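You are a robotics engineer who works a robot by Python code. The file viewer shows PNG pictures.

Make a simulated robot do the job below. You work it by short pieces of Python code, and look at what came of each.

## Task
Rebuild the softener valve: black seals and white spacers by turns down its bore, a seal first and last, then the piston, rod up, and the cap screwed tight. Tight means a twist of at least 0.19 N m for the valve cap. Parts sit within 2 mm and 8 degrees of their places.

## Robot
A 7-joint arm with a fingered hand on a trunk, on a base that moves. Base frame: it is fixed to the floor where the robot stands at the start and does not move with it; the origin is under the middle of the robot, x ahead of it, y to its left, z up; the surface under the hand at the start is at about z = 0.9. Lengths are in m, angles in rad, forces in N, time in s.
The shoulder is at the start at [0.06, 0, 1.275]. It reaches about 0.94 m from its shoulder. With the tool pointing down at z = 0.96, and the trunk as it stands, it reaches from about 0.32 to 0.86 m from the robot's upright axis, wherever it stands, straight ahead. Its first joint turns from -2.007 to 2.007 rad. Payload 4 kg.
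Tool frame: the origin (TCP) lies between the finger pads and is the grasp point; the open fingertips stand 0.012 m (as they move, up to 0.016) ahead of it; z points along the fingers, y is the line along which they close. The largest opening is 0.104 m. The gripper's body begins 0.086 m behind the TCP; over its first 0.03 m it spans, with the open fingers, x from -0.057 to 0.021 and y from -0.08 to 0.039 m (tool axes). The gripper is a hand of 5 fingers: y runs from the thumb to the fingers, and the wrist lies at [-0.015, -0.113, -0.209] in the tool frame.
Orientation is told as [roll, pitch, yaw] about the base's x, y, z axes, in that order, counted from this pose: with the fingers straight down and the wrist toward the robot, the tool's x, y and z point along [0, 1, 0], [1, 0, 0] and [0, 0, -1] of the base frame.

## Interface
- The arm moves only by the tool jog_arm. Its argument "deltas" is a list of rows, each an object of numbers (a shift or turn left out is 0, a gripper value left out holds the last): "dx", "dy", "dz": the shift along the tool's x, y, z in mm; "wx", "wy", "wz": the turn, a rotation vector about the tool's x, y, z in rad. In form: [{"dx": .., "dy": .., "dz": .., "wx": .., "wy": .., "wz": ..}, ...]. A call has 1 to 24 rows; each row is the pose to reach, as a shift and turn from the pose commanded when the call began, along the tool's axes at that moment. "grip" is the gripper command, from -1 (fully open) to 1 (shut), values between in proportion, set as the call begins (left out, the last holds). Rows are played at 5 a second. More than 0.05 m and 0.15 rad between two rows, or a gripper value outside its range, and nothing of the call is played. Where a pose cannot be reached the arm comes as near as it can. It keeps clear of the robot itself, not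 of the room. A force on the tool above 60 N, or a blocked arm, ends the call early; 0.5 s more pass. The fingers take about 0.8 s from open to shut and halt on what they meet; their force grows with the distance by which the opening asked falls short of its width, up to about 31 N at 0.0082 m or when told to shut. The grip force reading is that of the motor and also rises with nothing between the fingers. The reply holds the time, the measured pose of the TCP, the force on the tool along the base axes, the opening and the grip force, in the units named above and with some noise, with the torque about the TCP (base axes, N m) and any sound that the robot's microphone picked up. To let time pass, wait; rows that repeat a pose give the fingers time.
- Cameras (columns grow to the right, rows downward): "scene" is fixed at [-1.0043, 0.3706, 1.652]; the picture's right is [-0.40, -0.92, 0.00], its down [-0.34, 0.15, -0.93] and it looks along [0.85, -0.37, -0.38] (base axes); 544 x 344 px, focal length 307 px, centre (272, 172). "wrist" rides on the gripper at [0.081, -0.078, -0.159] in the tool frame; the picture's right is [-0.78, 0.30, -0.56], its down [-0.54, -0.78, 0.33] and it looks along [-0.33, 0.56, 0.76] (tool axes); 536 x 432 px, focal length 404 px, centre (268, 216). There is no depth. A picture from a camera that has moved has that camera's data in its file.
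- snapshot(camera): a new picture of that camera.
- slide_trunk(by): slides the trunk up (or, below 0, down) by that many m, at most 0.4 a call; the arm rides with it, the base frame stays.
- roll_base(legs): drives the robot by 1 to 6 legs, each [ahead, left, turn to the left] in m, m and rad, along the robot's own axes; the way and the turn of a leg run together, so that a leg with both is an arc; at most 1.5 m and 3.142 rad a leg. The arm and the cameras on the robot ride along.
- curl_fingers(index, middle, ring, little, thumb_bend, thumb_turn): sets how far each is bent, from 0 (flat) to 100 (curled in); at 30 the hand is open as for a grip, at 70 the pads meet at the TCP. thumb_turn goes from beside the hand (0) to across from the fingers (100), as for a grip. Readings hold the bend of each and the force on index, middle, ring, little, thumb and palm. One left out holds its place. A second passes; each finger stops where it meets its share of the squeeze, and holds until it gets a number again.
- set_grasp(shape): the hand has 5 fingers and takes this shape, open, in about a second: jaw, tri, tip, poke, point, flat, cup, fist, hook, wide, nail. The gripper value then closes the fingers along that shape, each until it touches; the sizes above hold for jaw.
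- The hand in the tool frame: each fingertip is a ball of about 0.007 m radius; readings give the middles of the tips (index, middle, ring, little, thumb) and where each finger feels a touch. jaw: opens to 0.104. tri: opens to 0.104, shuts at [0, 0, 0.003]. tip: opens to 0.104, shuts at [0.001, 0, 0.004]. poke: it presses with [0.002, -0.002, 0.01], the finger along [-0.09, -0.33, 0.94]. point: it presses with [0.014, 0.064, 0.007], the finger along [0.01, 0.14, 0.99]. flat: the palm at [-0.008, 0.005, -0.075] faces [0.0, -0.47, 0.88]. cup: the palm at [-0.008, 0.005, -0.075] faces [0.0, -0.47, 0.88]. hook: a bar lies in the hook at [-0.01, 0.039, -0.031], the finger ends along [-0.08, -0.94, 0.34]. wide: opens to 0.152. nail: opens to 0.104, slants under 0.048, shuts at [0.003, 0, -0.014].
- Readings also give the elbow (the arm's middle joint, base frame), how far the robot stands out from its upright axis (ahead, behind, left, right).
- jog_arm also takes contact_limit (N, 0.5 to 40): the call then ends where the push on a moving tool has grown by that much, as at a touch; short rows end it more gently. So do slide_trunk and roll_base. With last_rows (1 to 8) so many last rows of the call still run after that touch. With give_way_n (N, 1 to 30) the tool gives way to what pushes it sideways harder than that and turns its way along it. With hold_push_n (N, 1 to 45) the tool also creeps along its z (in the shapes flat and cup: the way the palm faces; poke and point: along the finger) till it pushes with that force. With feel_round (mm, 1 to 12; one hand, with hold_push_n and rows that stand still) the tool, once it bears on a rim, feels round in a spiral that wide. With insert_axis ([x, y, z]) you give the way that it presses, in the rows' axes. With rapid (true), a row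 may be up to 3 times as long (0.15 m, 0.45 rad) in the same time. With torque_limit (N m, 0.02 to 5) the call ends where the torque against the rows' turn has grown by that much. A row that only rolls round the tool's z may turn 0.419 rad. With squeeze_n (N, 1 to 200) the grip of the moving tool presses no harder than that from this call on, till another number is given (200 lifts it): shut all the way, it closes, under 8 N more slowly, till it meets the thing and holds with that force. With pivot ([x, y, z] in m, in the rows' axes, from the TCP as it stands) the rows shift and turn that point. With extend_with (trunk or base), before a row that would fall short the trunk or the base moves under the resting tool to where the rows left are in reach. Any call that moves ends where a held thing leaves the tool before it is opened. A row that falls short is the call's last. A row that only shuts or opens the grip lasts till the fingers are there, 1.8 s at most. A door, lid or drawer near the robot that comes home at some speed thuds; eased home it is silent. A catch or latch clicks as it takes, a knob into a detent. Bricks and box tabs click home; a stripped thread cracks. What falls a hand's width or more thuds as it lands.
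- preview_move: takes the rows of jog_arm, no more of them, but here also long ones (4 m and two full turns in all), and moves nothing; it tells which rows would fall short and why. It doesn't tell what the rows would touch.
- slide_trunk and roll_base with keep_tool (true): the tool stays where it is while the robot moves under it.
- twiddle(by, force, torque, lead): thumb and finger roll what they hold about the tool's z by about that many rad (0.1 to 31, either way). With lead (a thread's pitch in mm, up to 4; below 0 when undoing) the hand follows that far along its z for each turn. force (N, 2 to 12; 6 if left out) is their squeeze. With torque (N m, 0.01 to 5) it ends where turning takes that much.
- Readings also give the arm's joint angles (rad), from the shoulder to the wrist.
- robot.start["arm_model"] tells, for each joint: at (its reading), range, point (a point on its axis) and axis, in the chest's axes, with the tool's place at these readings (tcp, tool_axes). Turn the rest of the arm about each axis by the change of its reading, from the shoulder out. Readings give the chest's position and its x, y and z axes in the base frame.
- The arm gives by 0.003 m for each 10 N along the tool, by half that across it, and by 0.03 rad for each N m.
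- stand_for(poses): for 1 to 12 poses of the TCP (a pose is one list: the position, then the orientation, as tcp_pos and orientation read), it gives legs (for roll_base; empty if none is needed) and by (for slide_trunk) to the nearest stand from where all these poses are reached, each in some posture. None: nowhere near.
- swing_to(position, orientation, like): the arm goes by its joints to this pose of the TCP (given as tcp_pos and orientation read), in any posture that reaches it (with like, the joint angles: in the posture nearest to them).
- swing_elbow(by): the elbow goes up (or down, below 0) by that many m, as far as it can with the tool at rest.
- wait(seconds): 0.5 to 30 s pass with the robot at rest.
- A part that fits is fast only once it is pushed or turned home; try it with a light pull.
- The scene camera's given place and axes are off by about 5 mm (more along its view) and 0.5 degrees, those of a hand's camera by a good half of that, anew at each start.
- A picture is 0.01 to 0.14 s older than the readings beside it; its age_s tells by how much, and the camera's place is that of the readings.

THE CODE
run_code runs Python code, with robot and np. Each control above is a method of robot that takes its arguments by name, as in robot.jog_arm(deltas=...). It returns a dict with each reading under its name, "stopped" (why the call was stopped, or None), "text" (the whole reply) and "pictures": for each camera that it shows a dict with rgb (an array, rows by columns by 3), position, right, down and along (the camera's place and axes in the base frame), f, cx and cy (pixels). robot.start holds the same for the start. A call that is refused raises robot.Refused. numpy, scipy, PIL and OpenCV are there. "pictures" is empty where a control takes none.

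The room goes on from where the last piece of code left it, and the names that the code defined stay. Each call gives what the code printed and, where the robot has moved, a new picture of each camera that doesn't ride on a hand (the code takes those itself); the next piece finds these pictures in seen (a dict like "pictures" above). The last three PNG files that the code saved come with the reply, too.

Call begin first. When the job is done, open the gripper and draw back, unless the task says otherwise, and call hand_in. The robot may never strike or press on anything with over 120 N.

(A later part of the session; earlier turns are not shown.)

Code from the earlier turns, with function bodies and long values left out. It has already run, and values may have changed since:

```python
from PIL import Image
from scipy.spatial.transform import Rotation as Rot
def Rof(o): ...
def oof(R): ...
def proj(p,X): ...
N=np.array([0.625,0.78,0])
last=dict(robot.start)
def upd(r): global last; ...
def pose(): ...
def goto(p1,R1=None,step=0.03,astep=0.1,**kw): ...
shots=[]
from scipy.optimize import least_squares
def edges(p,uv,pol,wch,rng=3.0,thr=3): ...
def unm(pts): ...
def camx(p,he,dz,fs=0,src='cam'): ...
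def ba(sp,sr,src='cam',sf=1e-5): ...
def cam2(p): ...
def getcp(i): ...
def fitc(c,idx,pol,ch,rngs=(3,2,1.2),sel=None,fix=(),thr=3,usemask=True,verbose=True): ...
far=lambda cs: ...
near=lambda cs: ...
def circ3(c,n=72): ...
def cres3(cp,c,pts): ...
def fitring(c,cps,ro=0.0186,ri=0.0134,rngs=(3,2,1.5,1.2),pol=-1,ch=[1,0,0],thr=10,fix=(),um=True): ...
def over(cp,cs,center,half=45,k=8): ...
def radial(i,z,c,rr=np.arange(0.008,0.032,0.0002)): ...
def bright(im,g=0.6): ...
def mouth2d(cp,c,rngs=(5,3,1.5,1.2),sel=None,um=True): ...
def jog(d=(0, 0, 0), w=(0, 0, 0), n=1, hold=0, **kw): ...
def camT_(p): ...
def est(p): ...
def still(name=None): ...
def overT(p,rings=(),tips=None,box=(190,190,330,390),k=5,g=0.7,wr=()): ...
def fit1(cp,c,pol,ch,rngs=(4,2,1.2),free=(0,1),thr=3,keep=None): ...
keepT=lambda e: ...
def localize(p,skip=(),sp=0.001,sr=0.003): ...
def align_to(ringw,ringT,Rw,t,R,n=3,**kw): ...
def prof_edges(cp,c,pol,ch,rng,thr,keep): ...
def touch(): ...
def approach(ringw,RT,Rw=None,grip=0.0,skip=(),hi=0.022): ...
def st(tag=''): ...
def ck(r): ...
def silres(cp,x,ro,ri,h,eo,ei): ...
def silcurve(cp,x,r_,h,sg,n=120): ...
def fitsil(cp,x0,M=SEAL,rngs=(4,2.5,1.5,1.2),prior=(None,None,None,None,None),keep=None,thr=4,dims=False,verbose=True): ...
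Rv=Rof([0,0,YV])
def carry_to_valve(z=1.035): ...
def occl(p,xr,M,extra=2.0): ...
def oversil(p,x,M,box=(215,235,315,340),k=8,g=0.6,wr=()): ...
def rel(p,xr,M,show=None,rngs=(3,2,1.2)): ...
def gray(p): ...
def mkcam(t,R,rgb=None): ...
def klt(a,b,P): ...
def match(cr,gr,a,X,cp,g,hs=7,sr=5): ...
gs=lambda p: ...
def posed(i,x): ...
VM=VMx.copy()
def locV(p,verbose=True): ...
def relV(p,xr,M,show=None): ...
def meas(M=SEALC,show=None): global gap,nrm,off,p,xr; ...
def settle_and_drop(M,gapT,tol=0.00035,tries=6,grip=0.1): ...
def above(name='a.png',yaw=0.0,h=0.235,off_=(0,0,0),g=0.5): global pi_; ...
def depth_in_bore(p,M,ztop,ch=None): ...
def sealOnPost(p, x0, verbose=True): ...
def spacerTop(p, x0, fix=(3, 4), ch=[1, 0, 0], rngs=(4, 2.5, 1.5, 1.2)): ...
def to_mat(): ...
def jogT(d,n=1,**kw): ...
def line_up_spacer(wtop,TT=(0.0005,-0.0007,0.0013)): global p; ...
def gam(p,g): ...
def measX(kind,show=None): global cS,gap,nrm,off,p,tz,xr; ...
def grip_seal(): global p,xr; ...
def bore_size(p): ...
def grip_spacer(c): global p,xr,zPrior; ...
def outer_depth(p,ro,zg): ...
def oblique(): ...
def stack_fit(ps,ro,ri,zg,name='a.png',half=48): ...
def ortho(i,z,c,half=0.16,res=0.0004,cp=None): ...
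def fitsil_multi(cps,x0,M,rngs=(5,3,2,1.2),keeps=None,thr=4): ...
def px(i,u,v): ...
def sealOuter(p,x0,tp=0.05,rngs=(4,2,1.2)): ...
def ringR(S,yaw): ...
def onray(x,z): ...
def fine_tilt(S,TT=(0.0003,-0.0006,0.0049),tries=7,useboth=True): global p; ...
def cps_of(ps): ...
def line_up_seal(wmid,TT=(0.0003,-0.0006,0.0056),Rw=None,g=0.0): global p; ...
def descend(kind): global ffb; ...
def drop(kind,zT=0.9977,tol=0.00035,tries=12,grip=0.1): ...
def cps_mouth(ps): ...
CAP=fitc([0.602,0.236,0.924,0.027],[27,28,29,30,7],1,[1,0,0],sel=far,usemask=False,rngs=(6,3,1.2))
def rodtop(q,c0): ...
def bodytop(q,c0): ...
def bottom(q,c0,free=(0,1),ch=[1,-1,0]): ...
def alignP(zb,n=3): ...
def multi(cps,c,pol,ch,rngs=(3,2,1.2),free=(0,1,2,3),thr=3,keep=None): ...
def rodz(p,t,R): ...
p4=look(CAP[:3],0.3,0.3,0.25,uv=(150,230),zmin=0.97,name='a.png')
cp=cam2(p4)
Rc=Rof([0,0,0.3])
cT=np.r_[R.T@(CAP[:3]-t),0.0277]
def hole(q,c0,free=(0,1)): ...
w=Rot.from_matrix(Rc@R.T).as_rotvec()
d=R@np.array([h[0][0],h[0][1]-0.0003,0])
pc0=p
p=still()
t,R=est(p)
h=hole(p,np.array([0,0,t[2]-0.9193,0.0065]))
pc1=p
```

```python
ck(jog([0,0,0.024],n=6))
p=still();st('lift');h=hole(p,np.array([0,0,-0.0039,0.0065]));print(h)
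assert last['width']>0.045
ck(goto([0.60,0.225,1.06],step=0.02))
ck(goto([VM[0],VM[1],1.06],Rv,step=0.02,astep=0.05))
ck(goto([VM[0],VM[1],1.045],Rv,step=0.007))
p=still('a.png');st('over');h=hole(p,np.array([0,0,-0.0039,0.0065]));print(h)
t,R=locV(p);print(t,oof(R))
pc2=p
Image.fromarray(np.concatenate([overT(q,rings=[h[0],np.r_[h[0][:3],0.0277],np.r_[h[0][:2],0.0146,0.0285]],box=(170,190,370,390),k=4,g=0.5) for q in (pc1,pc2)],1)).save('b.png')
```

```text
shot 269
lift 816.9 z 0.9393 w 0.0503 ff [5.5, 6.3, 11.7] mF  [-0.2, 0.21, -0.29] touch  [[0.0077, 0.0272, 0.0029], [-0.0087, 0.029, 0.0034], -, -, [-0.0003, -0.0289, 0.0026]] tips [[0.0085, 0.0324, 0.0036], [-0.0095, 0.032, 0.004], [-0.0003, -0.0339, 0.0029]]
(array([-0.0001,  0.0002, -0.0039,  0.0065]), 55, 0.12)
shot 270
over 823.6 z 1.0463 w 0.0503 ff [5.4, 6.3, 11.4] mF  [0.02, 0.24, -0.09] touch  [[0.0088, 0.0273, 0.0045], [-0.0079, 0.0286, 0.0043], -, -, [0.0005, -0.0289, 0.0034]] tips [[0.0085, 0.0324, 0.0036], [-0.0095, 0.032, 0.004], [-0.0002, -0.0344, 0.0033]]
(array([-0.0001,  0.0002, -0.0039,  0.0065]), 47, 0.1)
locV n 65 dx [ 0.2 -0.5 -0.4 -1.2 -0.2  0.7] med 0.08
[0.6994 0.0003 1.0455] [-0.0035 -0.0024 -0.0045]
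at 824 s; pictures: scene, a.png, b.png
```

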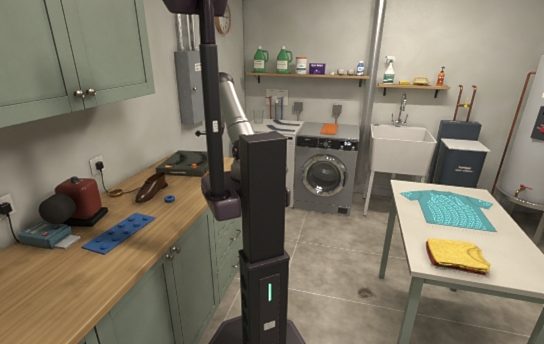

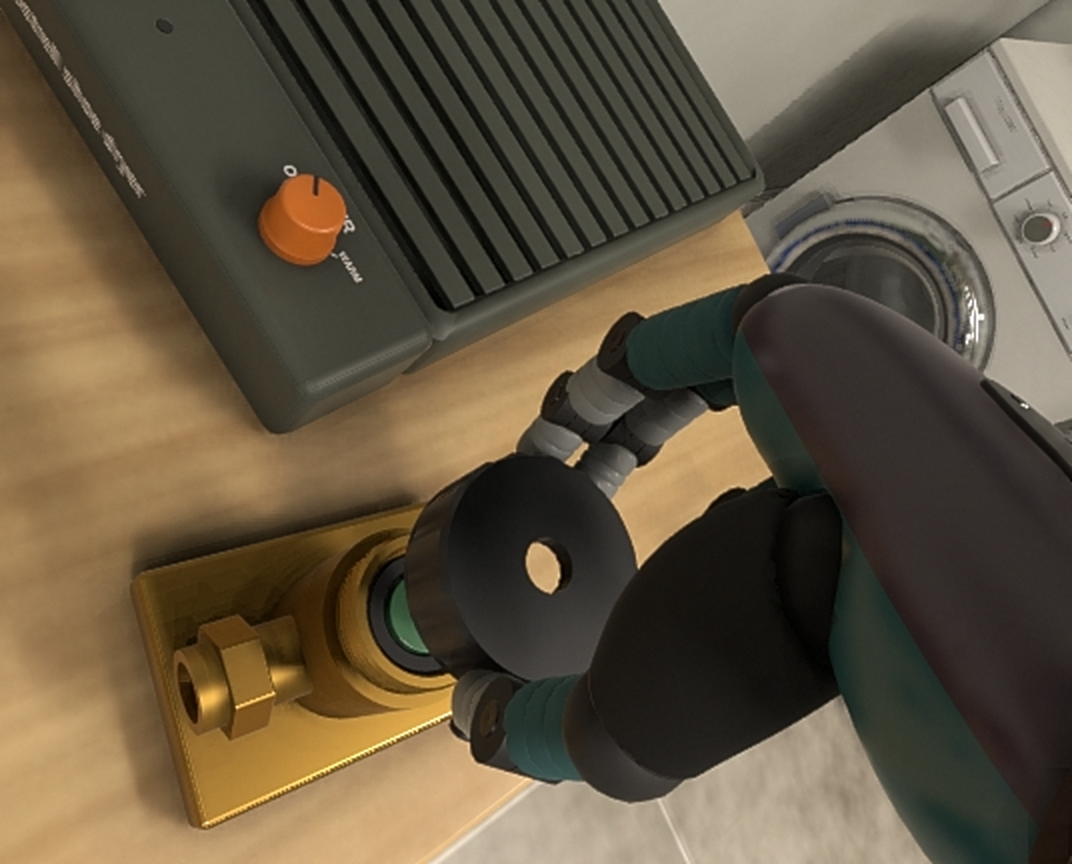

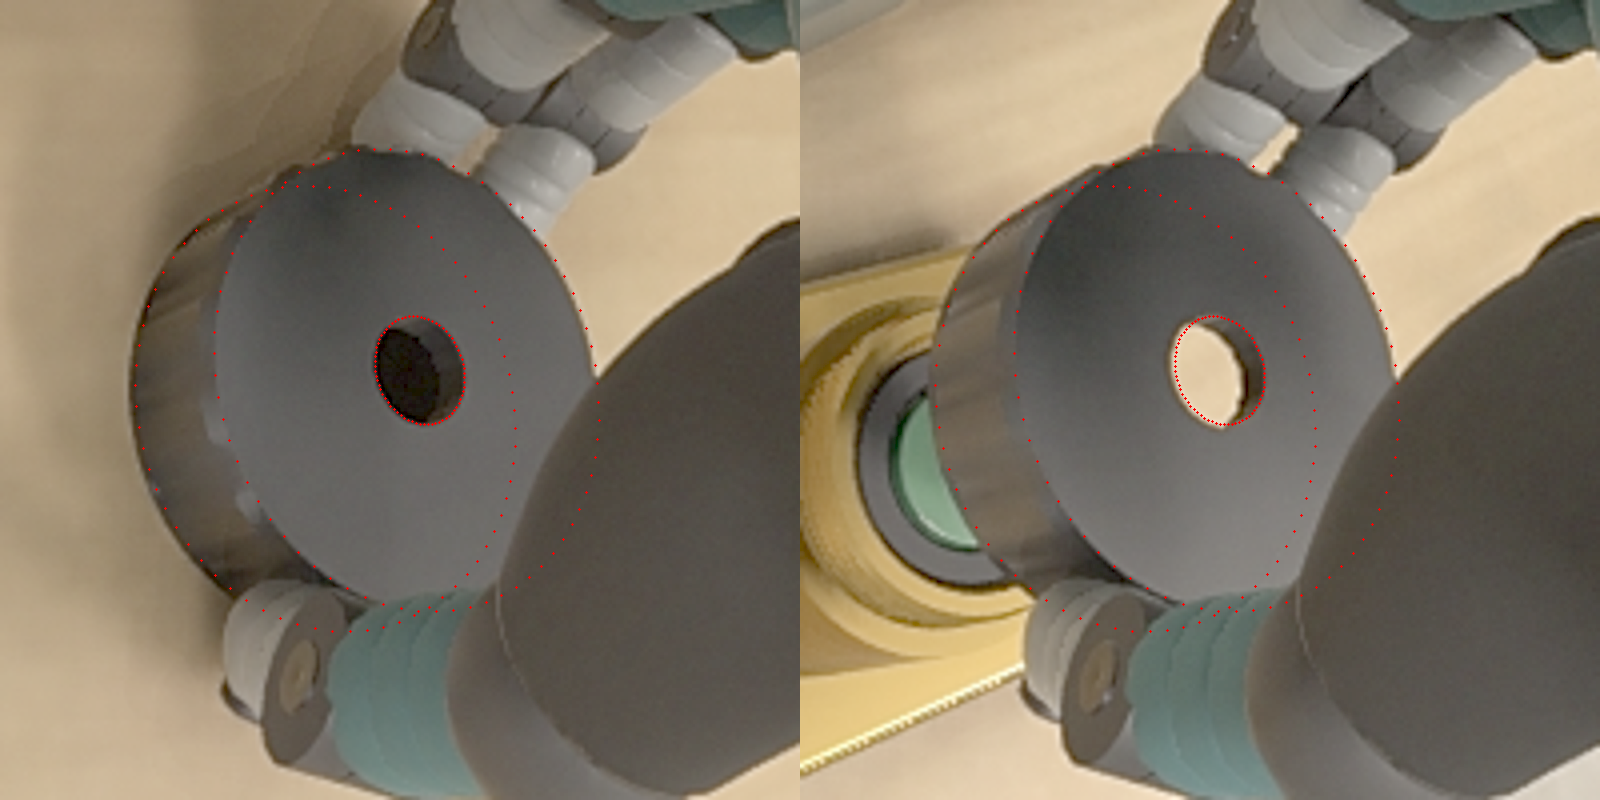

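```python
ph=np.array([-0.0001,0.0002,0.0])
def alignC(z,n=3,xy=(0.6997,-0.0002),tol=0.0004):
    for k in range(n):
        p=still();t,R=locV(p,False)
        w=Rot.from_matrix(Rv@R.T).as_rotvec();w[2]=0
        tgt=np.array([xy[0],xy[1],z])-Rv@ph
        print('d',((tgt-t)*1000).round(1),'w',w.round(3))
        if np.linalg.norm((tgt-t)[:2])<tol and abs(tgt[2]-t[2])<0.0012 and np.linalg.norm(w)<0.008: break
        ck(jog(tgt-t,w,n=4,hold=1,contact_limit=3))
    return p,t,R
p,t,R=alignC(1.024,4)
p=still();t,R=locV(p);print(t,oof(R))
r=jog([0.6997-t[0],-0.0002-t[1],-0.014],n=14,hold=2,contact_limit=2.5)
p=still('a.png');st('down');t,R=locV(p);print(t,oof(R))
Image.fromarray(overT(p,rings=[h[0],np.r_[h[0][:3],0.0277],np.r_[h[0][:2],0.0146,0.0285]],box=(170,190,370,390),k=4,g=0.5)).save('b.png')
```

```text
shot 271
d [  0.1  -0.4 -21.6] w [0.003 0.003 0.   ]
shot 272
d [0.9 0.6 0.9] w [-0.005  0.005  0.   ]
shot 273
d [-0.5 -0.1 -0. ] w [ 0.001 -0.007  0.   ]
shot 274
d [ 0.   0.6 -0.1] w [ 0.005 -0.     0.   ]
shot 275
locV n 64 dx [ 0.4  0.2  0.4 -1.  -0.8  1.8] med 0.05
[0.6992 0.0003 1.0243] [ 0.0023 -0.002   0.0044]
shot 276
down 835.2 z 1.0087 w 0.0497 ff [6.0, 5.8, 11.2] mF  [0.09, 0.09, -0.21] touch  [[0.0073, 0.027, 0.0031], [-0.0077, 0.0273, 0.0052], -, -, [-0.0003, -0.0298, 0.0029]] tips [[0.0078, 0.0321, 0.0036], [-0.009, 0.0324, 0.0054], [-0.0003, -0.0342, 0.0034]]
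locV n 65 dx [-0.  -0.4  0.5 -1.4 -0.6  0.2] med 0.05
[0.6993 0.0005 1.0092] [ 0.0021 -0.0018  0.0043]
at 835 s; pictures: scene, a.png, b.png
```

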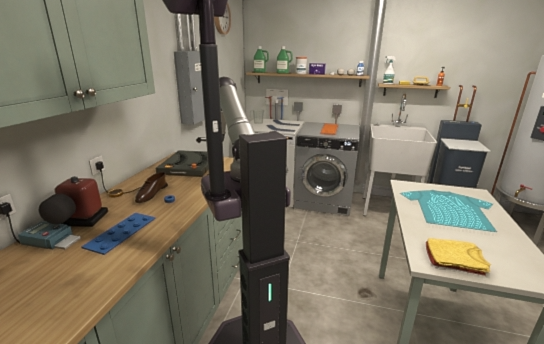

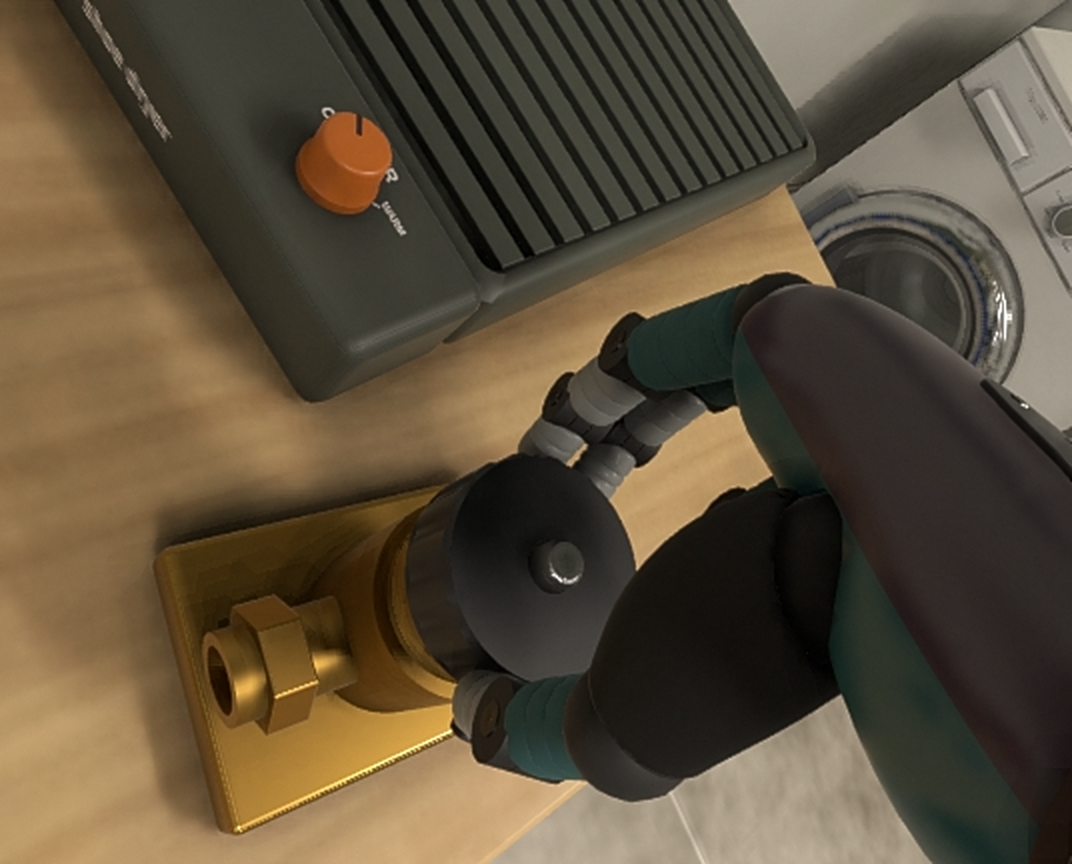

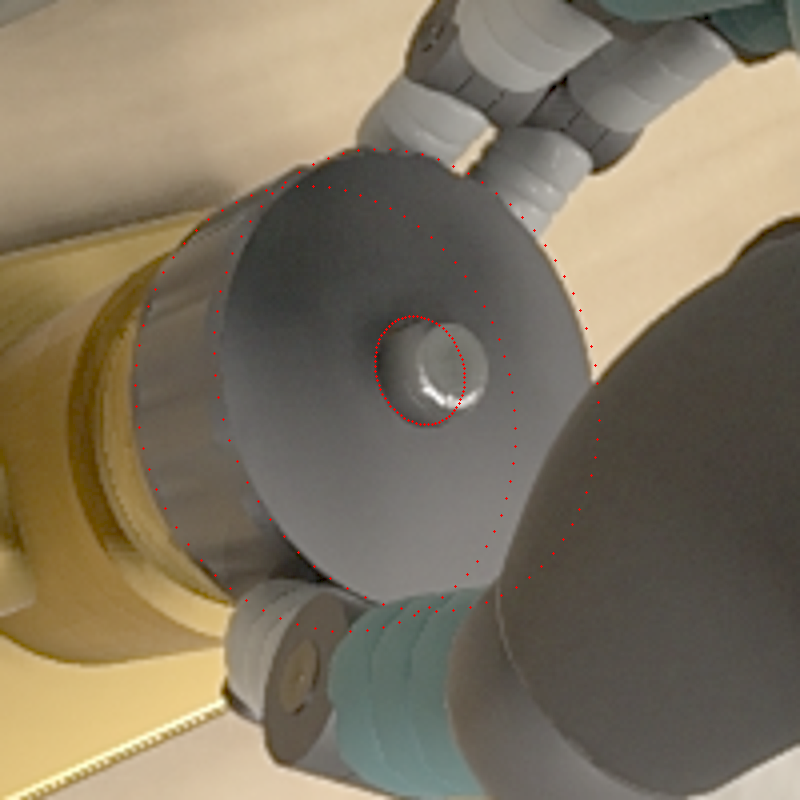

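```python
pc3=p
box=(190,215,330,350)
Image.fromarray(np.concatenate([overT(q,box=box,k=6,g=0.45) for q in (pc2,pc3)],1)).save('b.png')
```

```text
at 835 s; pictures: b.png
```

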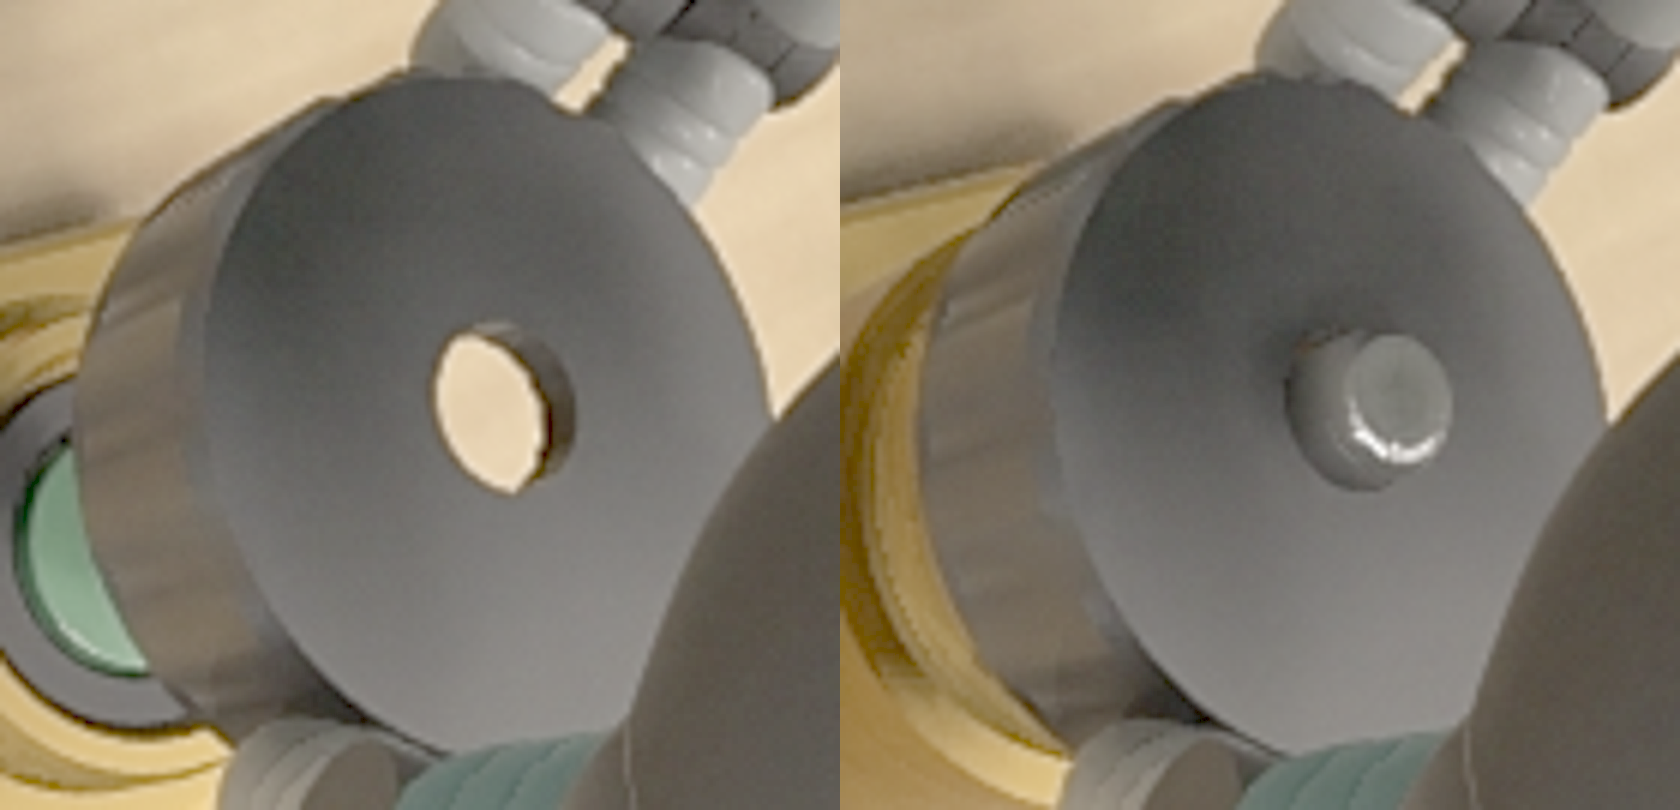

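```python
def capfit(q,x0=(0,0.0002,-0.0039,0,0),show=False):
    cp=camT_(q);x=np.array(x0,float)
    def cs(x):
        nrm=Rot.from_rotvec([x[3],x[4],0]).apply([0,0,1])
        return np.r_[x[:3],0.0272,x[3:]],np.r_[x[:3]+nrm*0.0178,0.0288,x[3:]],np.r_[x[:3],0.0268,x[3:]]
    for rng in (3,2,1.3):
        A,B,C=cs(x)
        eA=edges(cp,proj(cp,circ3(A,200)),1,[1,0,0],rng,15);eA=eA[(eA[:,0]>300)&(eA[:,1]<283)&(eA[:,1]>248)]
        eA2=edges(cp,proj(cp,circ3(A,200)),1,[1,0,0],rng,8);eA2=eA2[(eA2[:,0]>255)&(eA2[:,0]<290)&(eA2[:,1]<240)]
        eB=edges(cp,proj(cp,circ3(B,200)),1,[1,.5,0],rng,8);eB=eB[(eB[:,0]<228)&(eB[:,1]<335)&(eB[:,1]>245)]
        eC=edges(cp,proj(cp,circ3(C,200)),-1,[1/3]*3,rng,1.5);eC=eC[(eC[:,0]<262)&(eC[:,1]>300)&(eC[:,1]<336)]
        eD=edges(cp,proj(cp,circ3(C,200)),1,[1/3]*3,rng,1.5);eD=eD[(eD[:,0]<245)&(eD[:,1]<280)]
        def f(x):
            A,B,C=cs(x)
            return np.r_[cres3(cp,A,np.r_[eA,eA2]),cres3(cp,B,eB),cres3(cp,C,np.r_[eC,eD])*0.6,(x[2]+0.0039)/0.0015]
        sol=least_squares(f,x,x_scale=[.001,.001,.001,.05,.05],loss='soft_l1',f_scale=.3);x=sol.x
    return x,[len(e) for e in(eA,eA2,eB,eC,eD)],np.median(np.abs(sol.fun)).round(2)
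for i in (268,269,270,271,272,273,274,275,276): print(i,capfit(shots[i]))
```

```text
268 (array([ 0.0014, -0.0012, -0.006 , -0.0053, -0.0161]), [23, 15, 55, 21, 0], np.float64(0.12))
269 (array([ 0.0015, -0.0012, -0.006 , -0.0025, -0.0202]), [23, 13, 52, 15, 0], np.float64(0.1))
270 (array([ 0.0016, -0.0015, -0.0065,  0.0032, -0.0106]), [23, 12, 47, 25, 32], np.float64(0.13))
271 (array([ 0.0015, -0.0015, -0.0065,  0.0034, -0.011 ]), [23, 12, 47, 24, 32], np.float64(0.12))
272 (array([ 0.0014, -0.0013, -0.0062,  0.0003, -0.0114]), [23, 13, 19, 24, 31], np.float64(0.12))
273 (array([ 0.0013, -0.0012, -0.006 , -0.0023, -0.0123]), [23, 14, 17, 25, 29], np.float64(0.12))
274 (array([ 0.0009, -0.0012, -0.006 ,  0.0045,  0.0262]), [23, 13, 15, 25, 27], np.float64(0.13))
275 (array([ 0.0002, -0.0011, -0.0057,  0.0009,  0.028 ]), [23, 13, 18, 23, 28], np.float64(0.13))
276 (array([ 0.0012, -0.0016, -0.0065,  0.0075,  0.0238]), [23, 10, 45, 24, 28], np.float64(0.12))
at 835 s; pictures: none, as the robot has not moved
```

```python
Rk=Rv@Rot.from_rotvec([-0.003,-0.034,0]).as_matrix()
w=Rot.from_matrix(Rk@R.T).as_rotvec();w[2]=0
ck(jog([0.0004,-0.0004,-0.005],w,n=6,hold=1,contact_limit=3))
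p=still();st('lvl');t,R=locV(p);x=capfit(p)[0];print(t,oof(R),x, R@Rot.from_rotvec([x[3],x[4]+0.012,0]).apply([0,0,1]))
e=np.array([0.6998,-0.0002])-t[:2]
r=jog([e[0]*.7,e[1]*.7,-0.022],n=22,hold=2,contact_limit=2.5)
p=still('a.png');st('down');t,R=locV(p);x=capfit(p)[0];print(t,oof(R),x, R@Rot.from_rotvec([x[3],x[4]+0.012,0]).apply([0,0,1]))
Image.fromarray(overT(p,box=(170,190,370,390),k=4,g=0.5)).save('b.png')
```

```text
shot 277
lvl 837.4 z 1.0046 w 0.0495 ff [5.3, 5.9, 10.9] mF  [-0.03, 0.12, -0.04] touch  [[0.0074, 0.0265, 0.0039], [-0.0072, 0.0274, 0.0048], -, -, [-0.0007, -0.0293, 0.0027]] tips [[0.0091, 0.0319, 0.0036], [-0.0078, 0.0322, 0.0053], [-0.0003, -0.0342, 0.0034]]
locV n 65 dx [-1.2 -0.2 -0.3 -0.6 -1.   0.6] med 0.07
[ 0.7001 -0.0004  1.0044] [-0.0295 -0.0054  0.0045] [ 0.0012 -0.0017 -0.0065  0.0031  0.0227] [ 0.0022  0.0052 -1.    ]
STOPPED stopped in row 10: the force on the tool changed by as much as was asked; the commanded pose now lies on the row's line, as far along as the tool got
shot 278
down 840.4 z 0.9956 w 0.05 ff [6.5, 6.5, 11.6] mF  [0.95, -0.44, -1.01] touch  [[0.0086, 0.0286, 0.0037], [-0.0077, 0.0286, 0.0047], -, -, [0.0, -0.0293, 0.0032]] tips [[0.0091, 0.0319, 0.0036], [-0.008, 0.0331, 0.0042], [0.0011, -0.0337, 0.003]]
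locV n 61 dx [-1.  -0.   0.2 -0.6 -0.6 -0. ] med 0.09
[ 0.6996 -0.      0.9961] [-0.0285 -0.0039  0.0044] [ 0.0014 -0.0013 -0.0067  0.0039  0.0339] [-0.      0.0174 -0.9998]
at 840 s; pictures: scene, a.png, b.png
```

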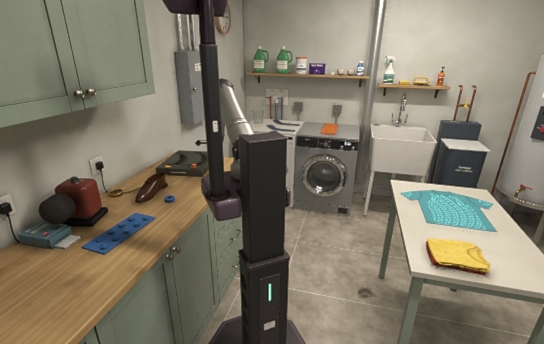

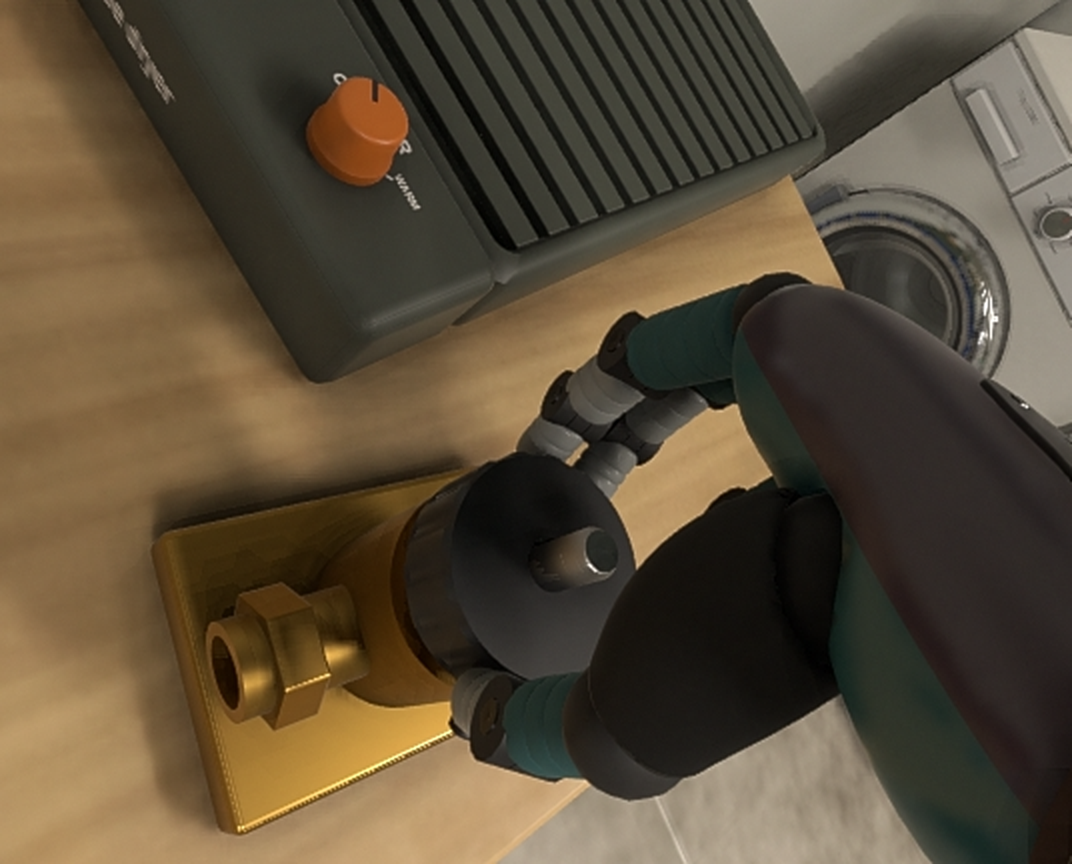

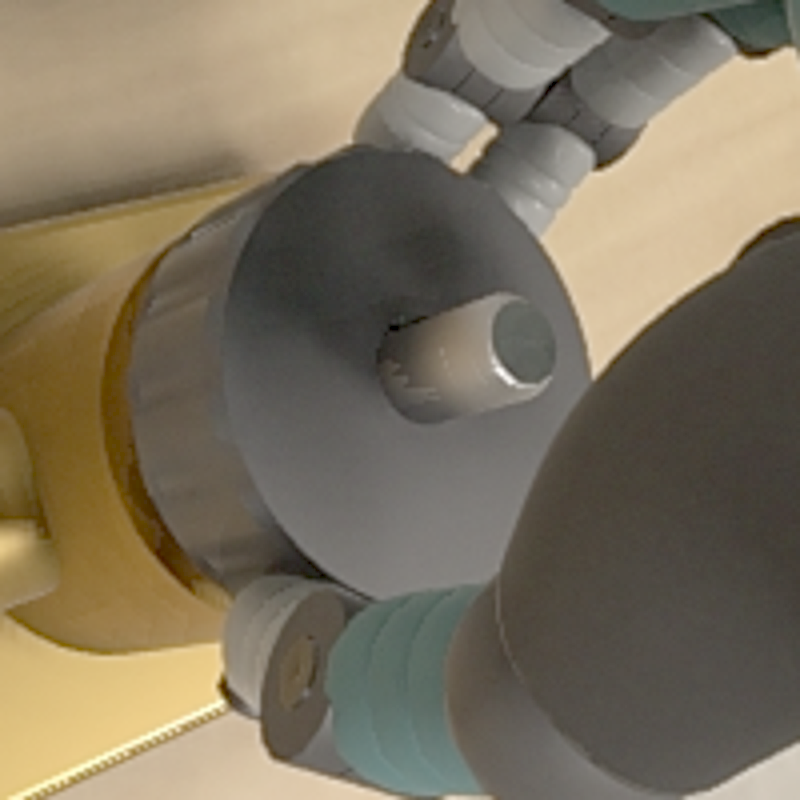

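```python
r=upd(robot.jog_arm(deltas=[dict(dx=0)]*10,hold_push_n=4));print(r['text'])
p=still();st('push');t,R=locV(p);x=capfit(p)[0];print(t,oof(R),x, R@Rot.from_rotvec([x[3],x[4]+0.012,0]).apply([0,0,1]))
Image.fromarray(overT(p,box=(170,190,370,390),k=4,g=0.5)).save('b.png')
```

```text
clock: 842.5
tcp_pos: [0.7003, 0.0008, 0.9951]
orientation: [-0.027, -0.004, 0.004]
wrist_force: [-0.8, -0.3, 3.6]
mean force: [-0.5, -0.39, 3.55]
moment: [0.02, 0.08, -0.02]
width: 0.0505
grasp_force: 12.1
shape: tri
bend: [51.0, 51.0, 100.0, 100.0, 51.0, 100.0]
finger forces: [5.8, 6.2, 0.0, 0.0, 12.2, 0.1]
fingertips: [[0.0091, 0.0319, 0.0036], [-0.0081, 0.0318, 0.0038], [-0.0251, -0.0041, -0.0656], [-0.037, -0.0046, -0.0707], [0.0011, -0.0337, 0.003]]
touch: [[0.0084, 0.0275, 0.004], [-0.0082, 0.0285, 0.0035], -, -, [0.0002, -0.0289, 0.0027]]
joint angles: [-0.03, 0.995, -0.075, 1.429, 0.501, 0.075, -0.49]
elbow: [0.354, 0.0091, 1.469]
joints allow a turn about the tool's z of: [2.094, -1.92]
trunk travel left (down, up): [-0.858, 0.132]
robot x, y, heading: [0.0003, 0.0018, -0.003]
stands out: [0.767, 0.276, 0.276, 0.276]
chest position: [0.0012, 0.0007, 1.2781]
chest axes: [[1.0, 0.0, -0.0018], [0.0, 1.0, -0.0006], [0.0018, 0.0006, 1.0]]
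shot 279
push 843.1 z 0.995 w 0.0505 ff [5.9, 6.1, 12.2] mF  [-0.38, -0.39, 3.43] touch  [[0.0075, 0.0277, 0.0037], [-0.0081, 0.0279, 0.0031], -, -, [0.0005, -0.0288, 0.0029]] tips [[0.0091, 0.0319, 0.0036], [-0.0081, 0.0318, 0.0038], [0.0011, -0.0337, 0.003]]
locV n 64 dx [-0.3 -0.5  0.3 -0.9 -1.5  0.1] med 0.09
[0.6998 0.     0.9954] [-0.0288 -0.0054  0.0041] [ 0.0013 -0.0015 -0.0072  0.0063  0.0298] [-0.001   0.013  -0.9999]
at 843 s; pictures: scene, b.png
```

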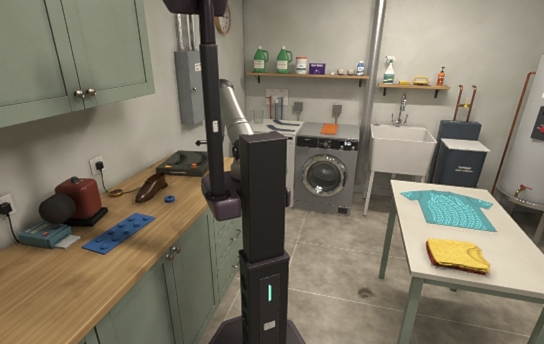

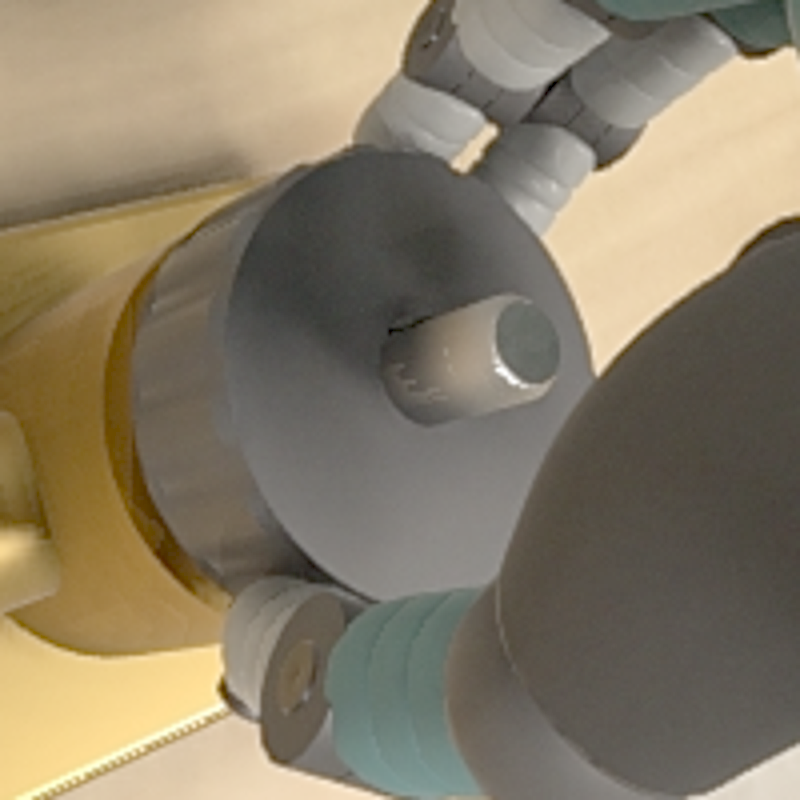

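```python
def turn(a,n,tl,push=4,hold=0,**kw):
    # a>0: clockwise seen from above, about the vertical through the TCP
    R=pose()[1];ax=R.T@np.array([0,0,-1.0])
    rows=[dict(wx=ax[0]*a*k/n,wy=ax[1]*a*k/n,wz=ax[2]*a*k/n) for k in range(1,n+1)]
    rows+=[rows[-1]]*hold
    if push: kw['hold_push_n']=push
    if tl: kw['torque_limit']=tl
    r=upd(robot.jog_arm(deltas=rows,**kw))
    print('turn stop:',r['stopped'],'| pos',r['tcp_pos'],'ori',r['orientation'],'F',r['wrist_force'],'M',r['moment'],'ff',r['finger forces'], [l for l in r['text'].split('\n') if 'sound' in l or 'heard' in l or 'allow' in l])
    return r
r=turn(0.8,12,0.15)
p=still('a.png');st('t');print(last['moment']);t,R=est(p);x=capfit(p)[0];print(t,oof(R),x, R@Rot.from_rotvec([x[3],x[4]+0.012,0]).apply([0,0,1]))
```

```text
turn stop: None | pos [0.7005, 0.0007, 0.9947] ori [-0.026, -0.006, -0.795] F [-1.0, 0.5, 3.6] M [-0.01, 0.02, 0.03] ff [6.2, 6.4, 0.0, 0.0, 12.2, 0.0] ["joints allow a turn about the tool's z of: [1.222, -2.618]"]
shot 280
t 846.5 z 0.9947 w 0.0503 ff [6.5, 5.9, 11.7] mF  [0.41, 0.05, 2.97] touch  [[0.0069, 0.0281, 0.0037], [-0.0079, 0.0282, 0.004], -, -, [-0.0001, -0.0287, 0.0026]] tips [[0.0081, 0.0321, 0.0037], [-0.0081, 0.0318, 0.0038], [0.0013, -0.0339, 0.0029]]
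[0.03, -0.02, 0.06]
[ 0.7004 -0.0001  0.9942] [-0.0254 -0.0066 -0.7974] [ 0.001   0.0002 -0.0046 -0.0044 -0.0317] [-0.0245 -0.0393 -0.9989]
at 847 s; pictures: scene, a.png
```

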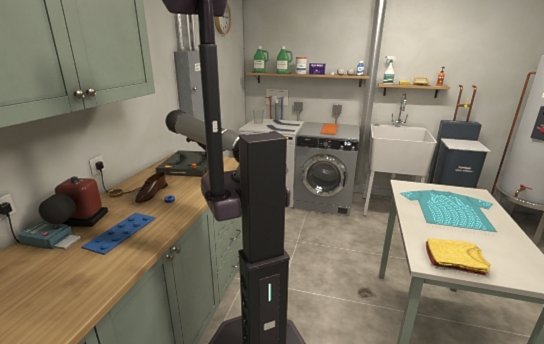

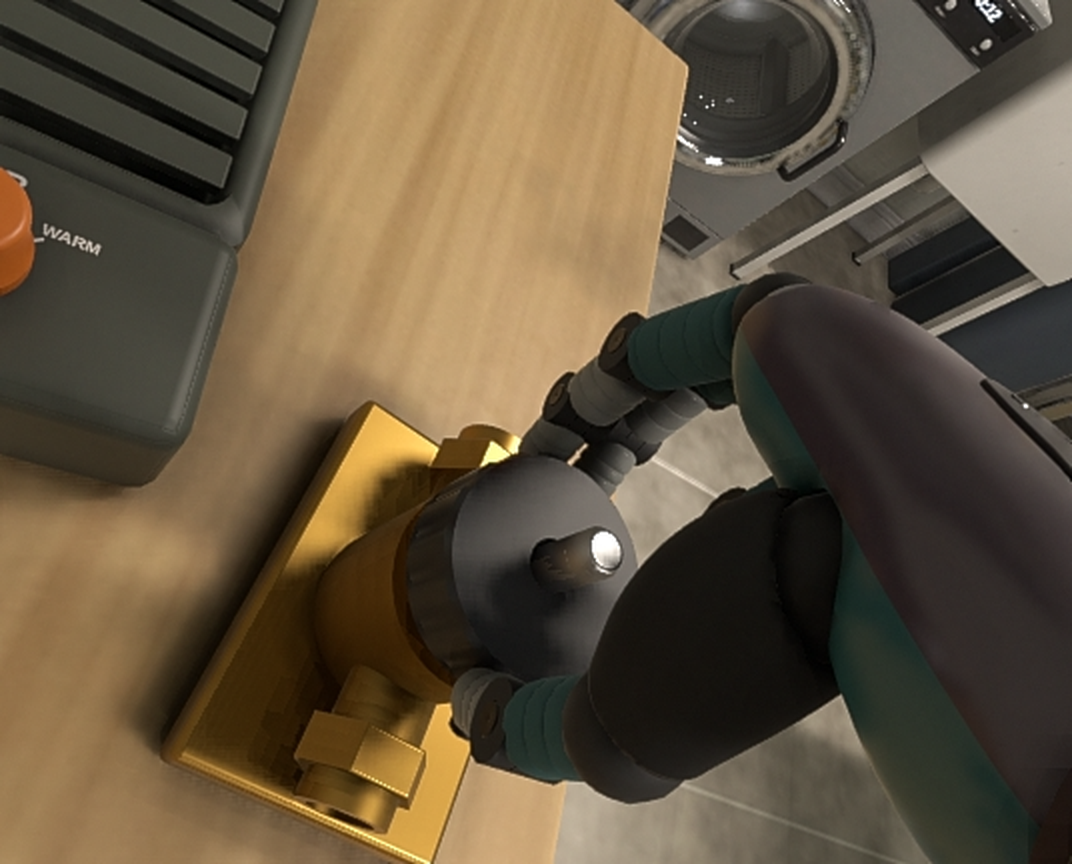

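```python
print(last['elbow'],last['joint angles'],np.array(last['elbow'])[:2]@N[:2])
def release():
    upd(robot.jog_arm(deltas=[dict(dx=0)]*4,grip=-0.4))
release();st('open')
p=still('a.png');print(last['moment'],last['tcp_pos'])
ck(goto([0.7003,0.0004,0.9945],Rv,astep=0.08,contact_limit=5))
p=still();t,R=locV(p);x=capfit(p)[0];print(t,oof(R),x, R@Rot.from_rotvec([x[3],x[4]+0.012,0]).apply([0,0,1]))
print(last['elbow'],last['joint angles'])
Image.fromarray(overT(p,box=(170,190,370,390),k=4,g=0.5)).save('b.png')
```

```text
[0.3263, 0.2148, 1.3517] [-0.677, 1.356, -1.03, 1.283, 0.75, 0.559, 0.628] 0.3714815
open 848.3 z 0.9937 w 0.0721 ff [0.0, 0.0, 0.0] mF  [0.17, -0.12, 0.92] touch None tips [[0.0079, 0.0427, 0.0039], [-0.0078, 0.044, 0.0041], [0.0003, -0.0436, 0.003]]
shot 281
[0.01, 0.01, 0.02] [0.7007, 0.0008, 0.9937]
shot 282
locV n 64 dx [-0.5  0.3  0.4  0.1  0.3  0.5] med 0.08
[ 0.6986 -0.0006  0.993 ] [-0.0046 -0.0022 -0.0031] [ 0.0009  0.0005 -0.0039  0.0962  0.0814] [-0.0935  0.0889 -0.9916]
[0.358, -0.0006, 1.4681] [0.005, 0.997, -0.035, 1.431, 0.489, 0.07, -0.489]
at 852 s; pictures: scene, a.png, b.png
```

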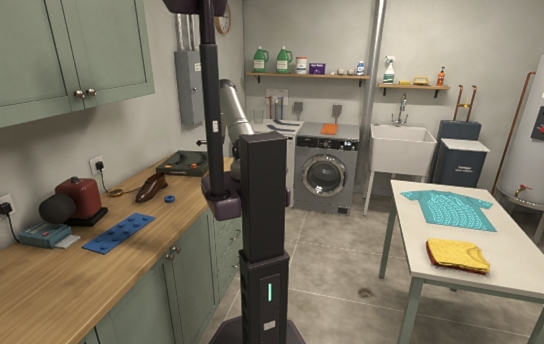

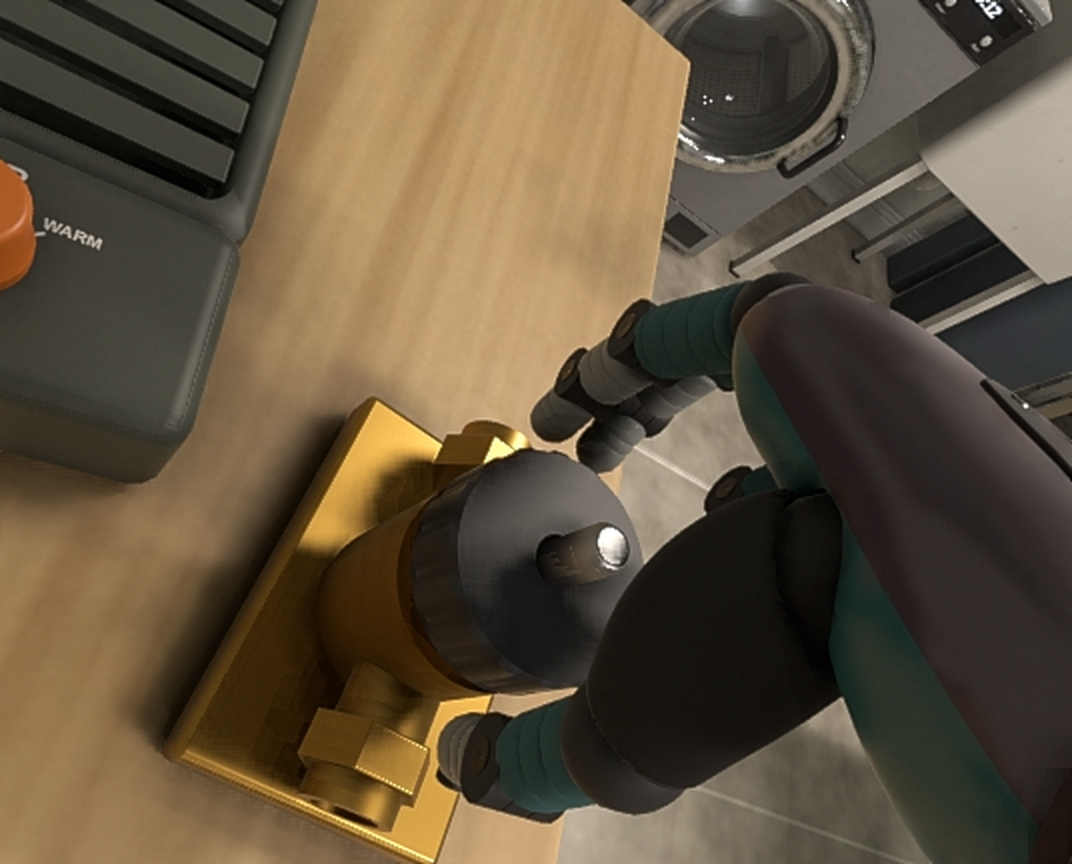

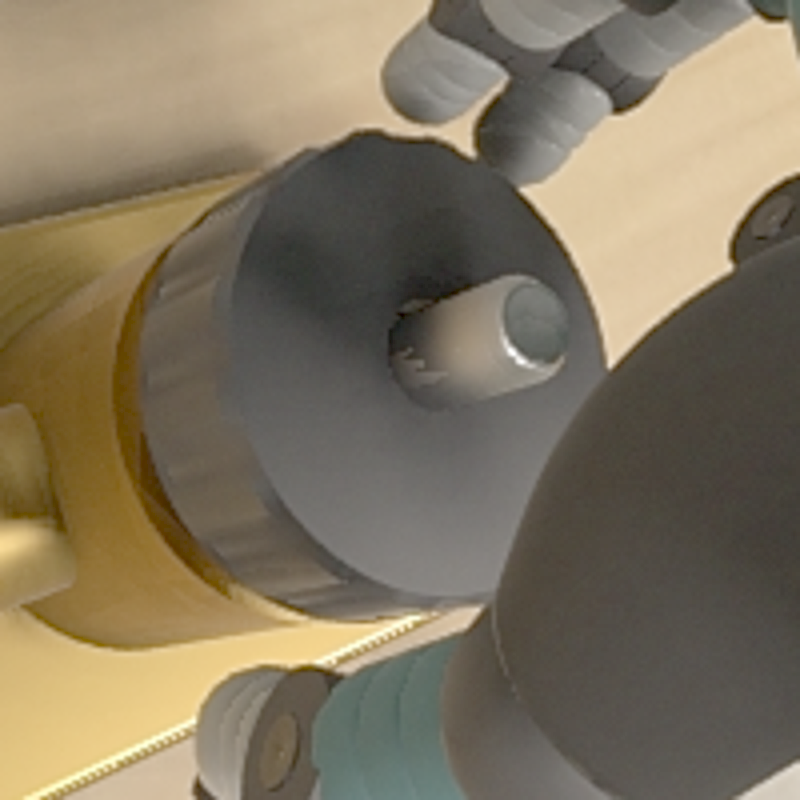

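```python
def capW(q,t,R,z0=0.9995,free=(2,3,4),name=None):
    cp=mkcam(t,R,q['rgb']);x=np.array([VM[0],VM[1],z0,0,0]);free=list(free)
    def cs(x):
        nrm=Rot.from_rotvec([x[3],x[4],0]).apply([0,0,-1])
        return np.r_[x[:3],0.0272,x[3:]],np.r_[x[:3]+nrm*0.0178,0.0288,x[3:]],np.r_[x[:3],0.0268,x[3:]]
    for rng in (4,2.5,1.3):
        A,B,C=cs(x);u=proj(cp,x[:3])
        eA=edges(cp,proj(cp,circ3(A,200)),1,[1,0,0],rng,15);eA=eA[(eA[:,0]>u[0]+25)&(eA[:,1]<280)]
        eB=edges(cp,proj(cp,circ3(B,200)),1,[1,0,-1],rng,4);eB=eB[(eB[:,0]<u[0]-40)|(eB[:,1]>u[1]+50)];eB=eB[eB[:,0]<285]
        def f(y):
            xx=x.copy();xx[free]=y;A,B,C=cs(xx)
            return np.r_[cres3(cp,A,eA),cres3(cp,B,eB)]
        sol=least_squares(f,x[free],x_scale=np.array([.001,.001,.001,.05,.05])[free],loss='soft_l1',f_scale=.3);x[free]=sol.x
    if name:
        A,B,C=cs(x);Image.fromarray(bright(over(cp,[A,B],x[:3]-[0,0,0.008],half=85,k=5),0.5)).save(name)
    return x,len(eA),len(eB),np.median(np.abs(sol.fun)).round(2)
print(capW(p,t,R,name='b.png'));print(capW(p,t,R,free=(2,)))
```

```text
(array([ 0.6999, -0.0002,  0.9968, -0.0741, -0.0886]), 29, 54, np.float64(0.5))
(array([ 0.6999, -0.0002,  0.9978,  0.    ,  0.    ]), 1, 50, np.float64(0.16))
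at 852 s; pictures: b.png
```

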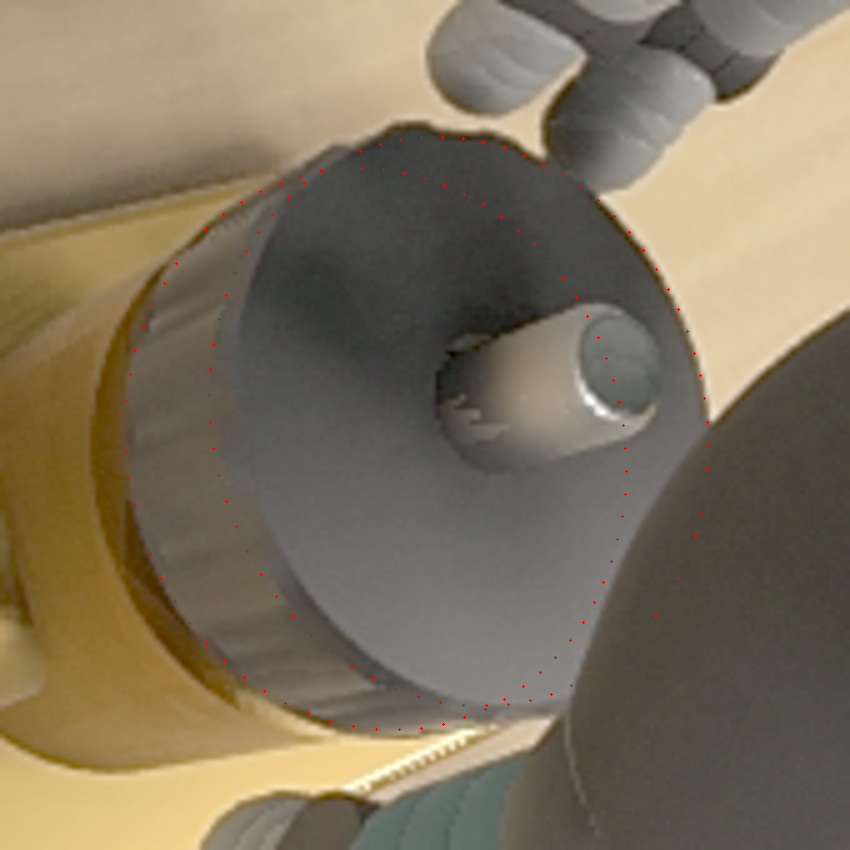

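```python
def capedges(cp,x,P,rng):
    A,B,C=capcs(x,P);u=proj(cp,x[:3]);dv=proj(cp,x[:3]-[0,0,0.01])-u;dv/=np.linalg.norm(dv)
    def side(e,c): 
        d=e-c;return (d@dv)/np.linalg.norm(d,axis=1)
    ok=lambda e:e[~((e[:,0]>285)&(e[:,1]>278))]
    eA=ok(edges(cp,proj(cp,circ3(A,240)),1,[1,0,0],rng,15));eA=eA[side(eA,u)<-0.1]
    eB=ok(edges(cp,proj(cp,circ3(B,240)),1,[1,0,-1],rng,4));eB=eB[side(eB,proj(cp,B[:3]))>0.1]
    e1=ok(edges(cp,proj(cp,circ3(C,240)),-1,[0,0,1],rng,1.5));e1=e1[side(e1,u)>0.1]
    e2=ok(edges(cp,proj(cp,circ3(C,240)),1,[1,1,1],rng,4));e2=e2[side(e2,u)>0.1]
    return eA,eB,e1,e2
def capcs(x,P):
    nrm=Rot.from_rotvec([x[3],x[4],0]).apply([0,0,-1])
    return np.r_[x[:3],P[0],x[3:]],np.r_[x[:3]+nrm*P[3],P[1],x[3:]],np.r_[x[:3],P[2],x[3:]]
ims=[]
for q,(tt,RR),x0 in ((pc0,est(pc0),[0.6028,0.2353,0.9195,0,0]),(p,(t,R),[VM[0],VM[1],0.9995,0,0])):
    cp=mkcam(tt,RR,q['rgb']);x0=np.array(x0)
    ims.append(bright(over(cp,list(capcs(x0,[0.0272,0.0288,0.0268,0.0187]))+[np.r_[x0[:3],0.0065]],x0[:3]-[0,0,0.008],half=70,k=7),0.45))
Image.fromarray(np.concatenate(ims,1)).save('b.png')
```

```text
at 852 s; pictures: b.png
```

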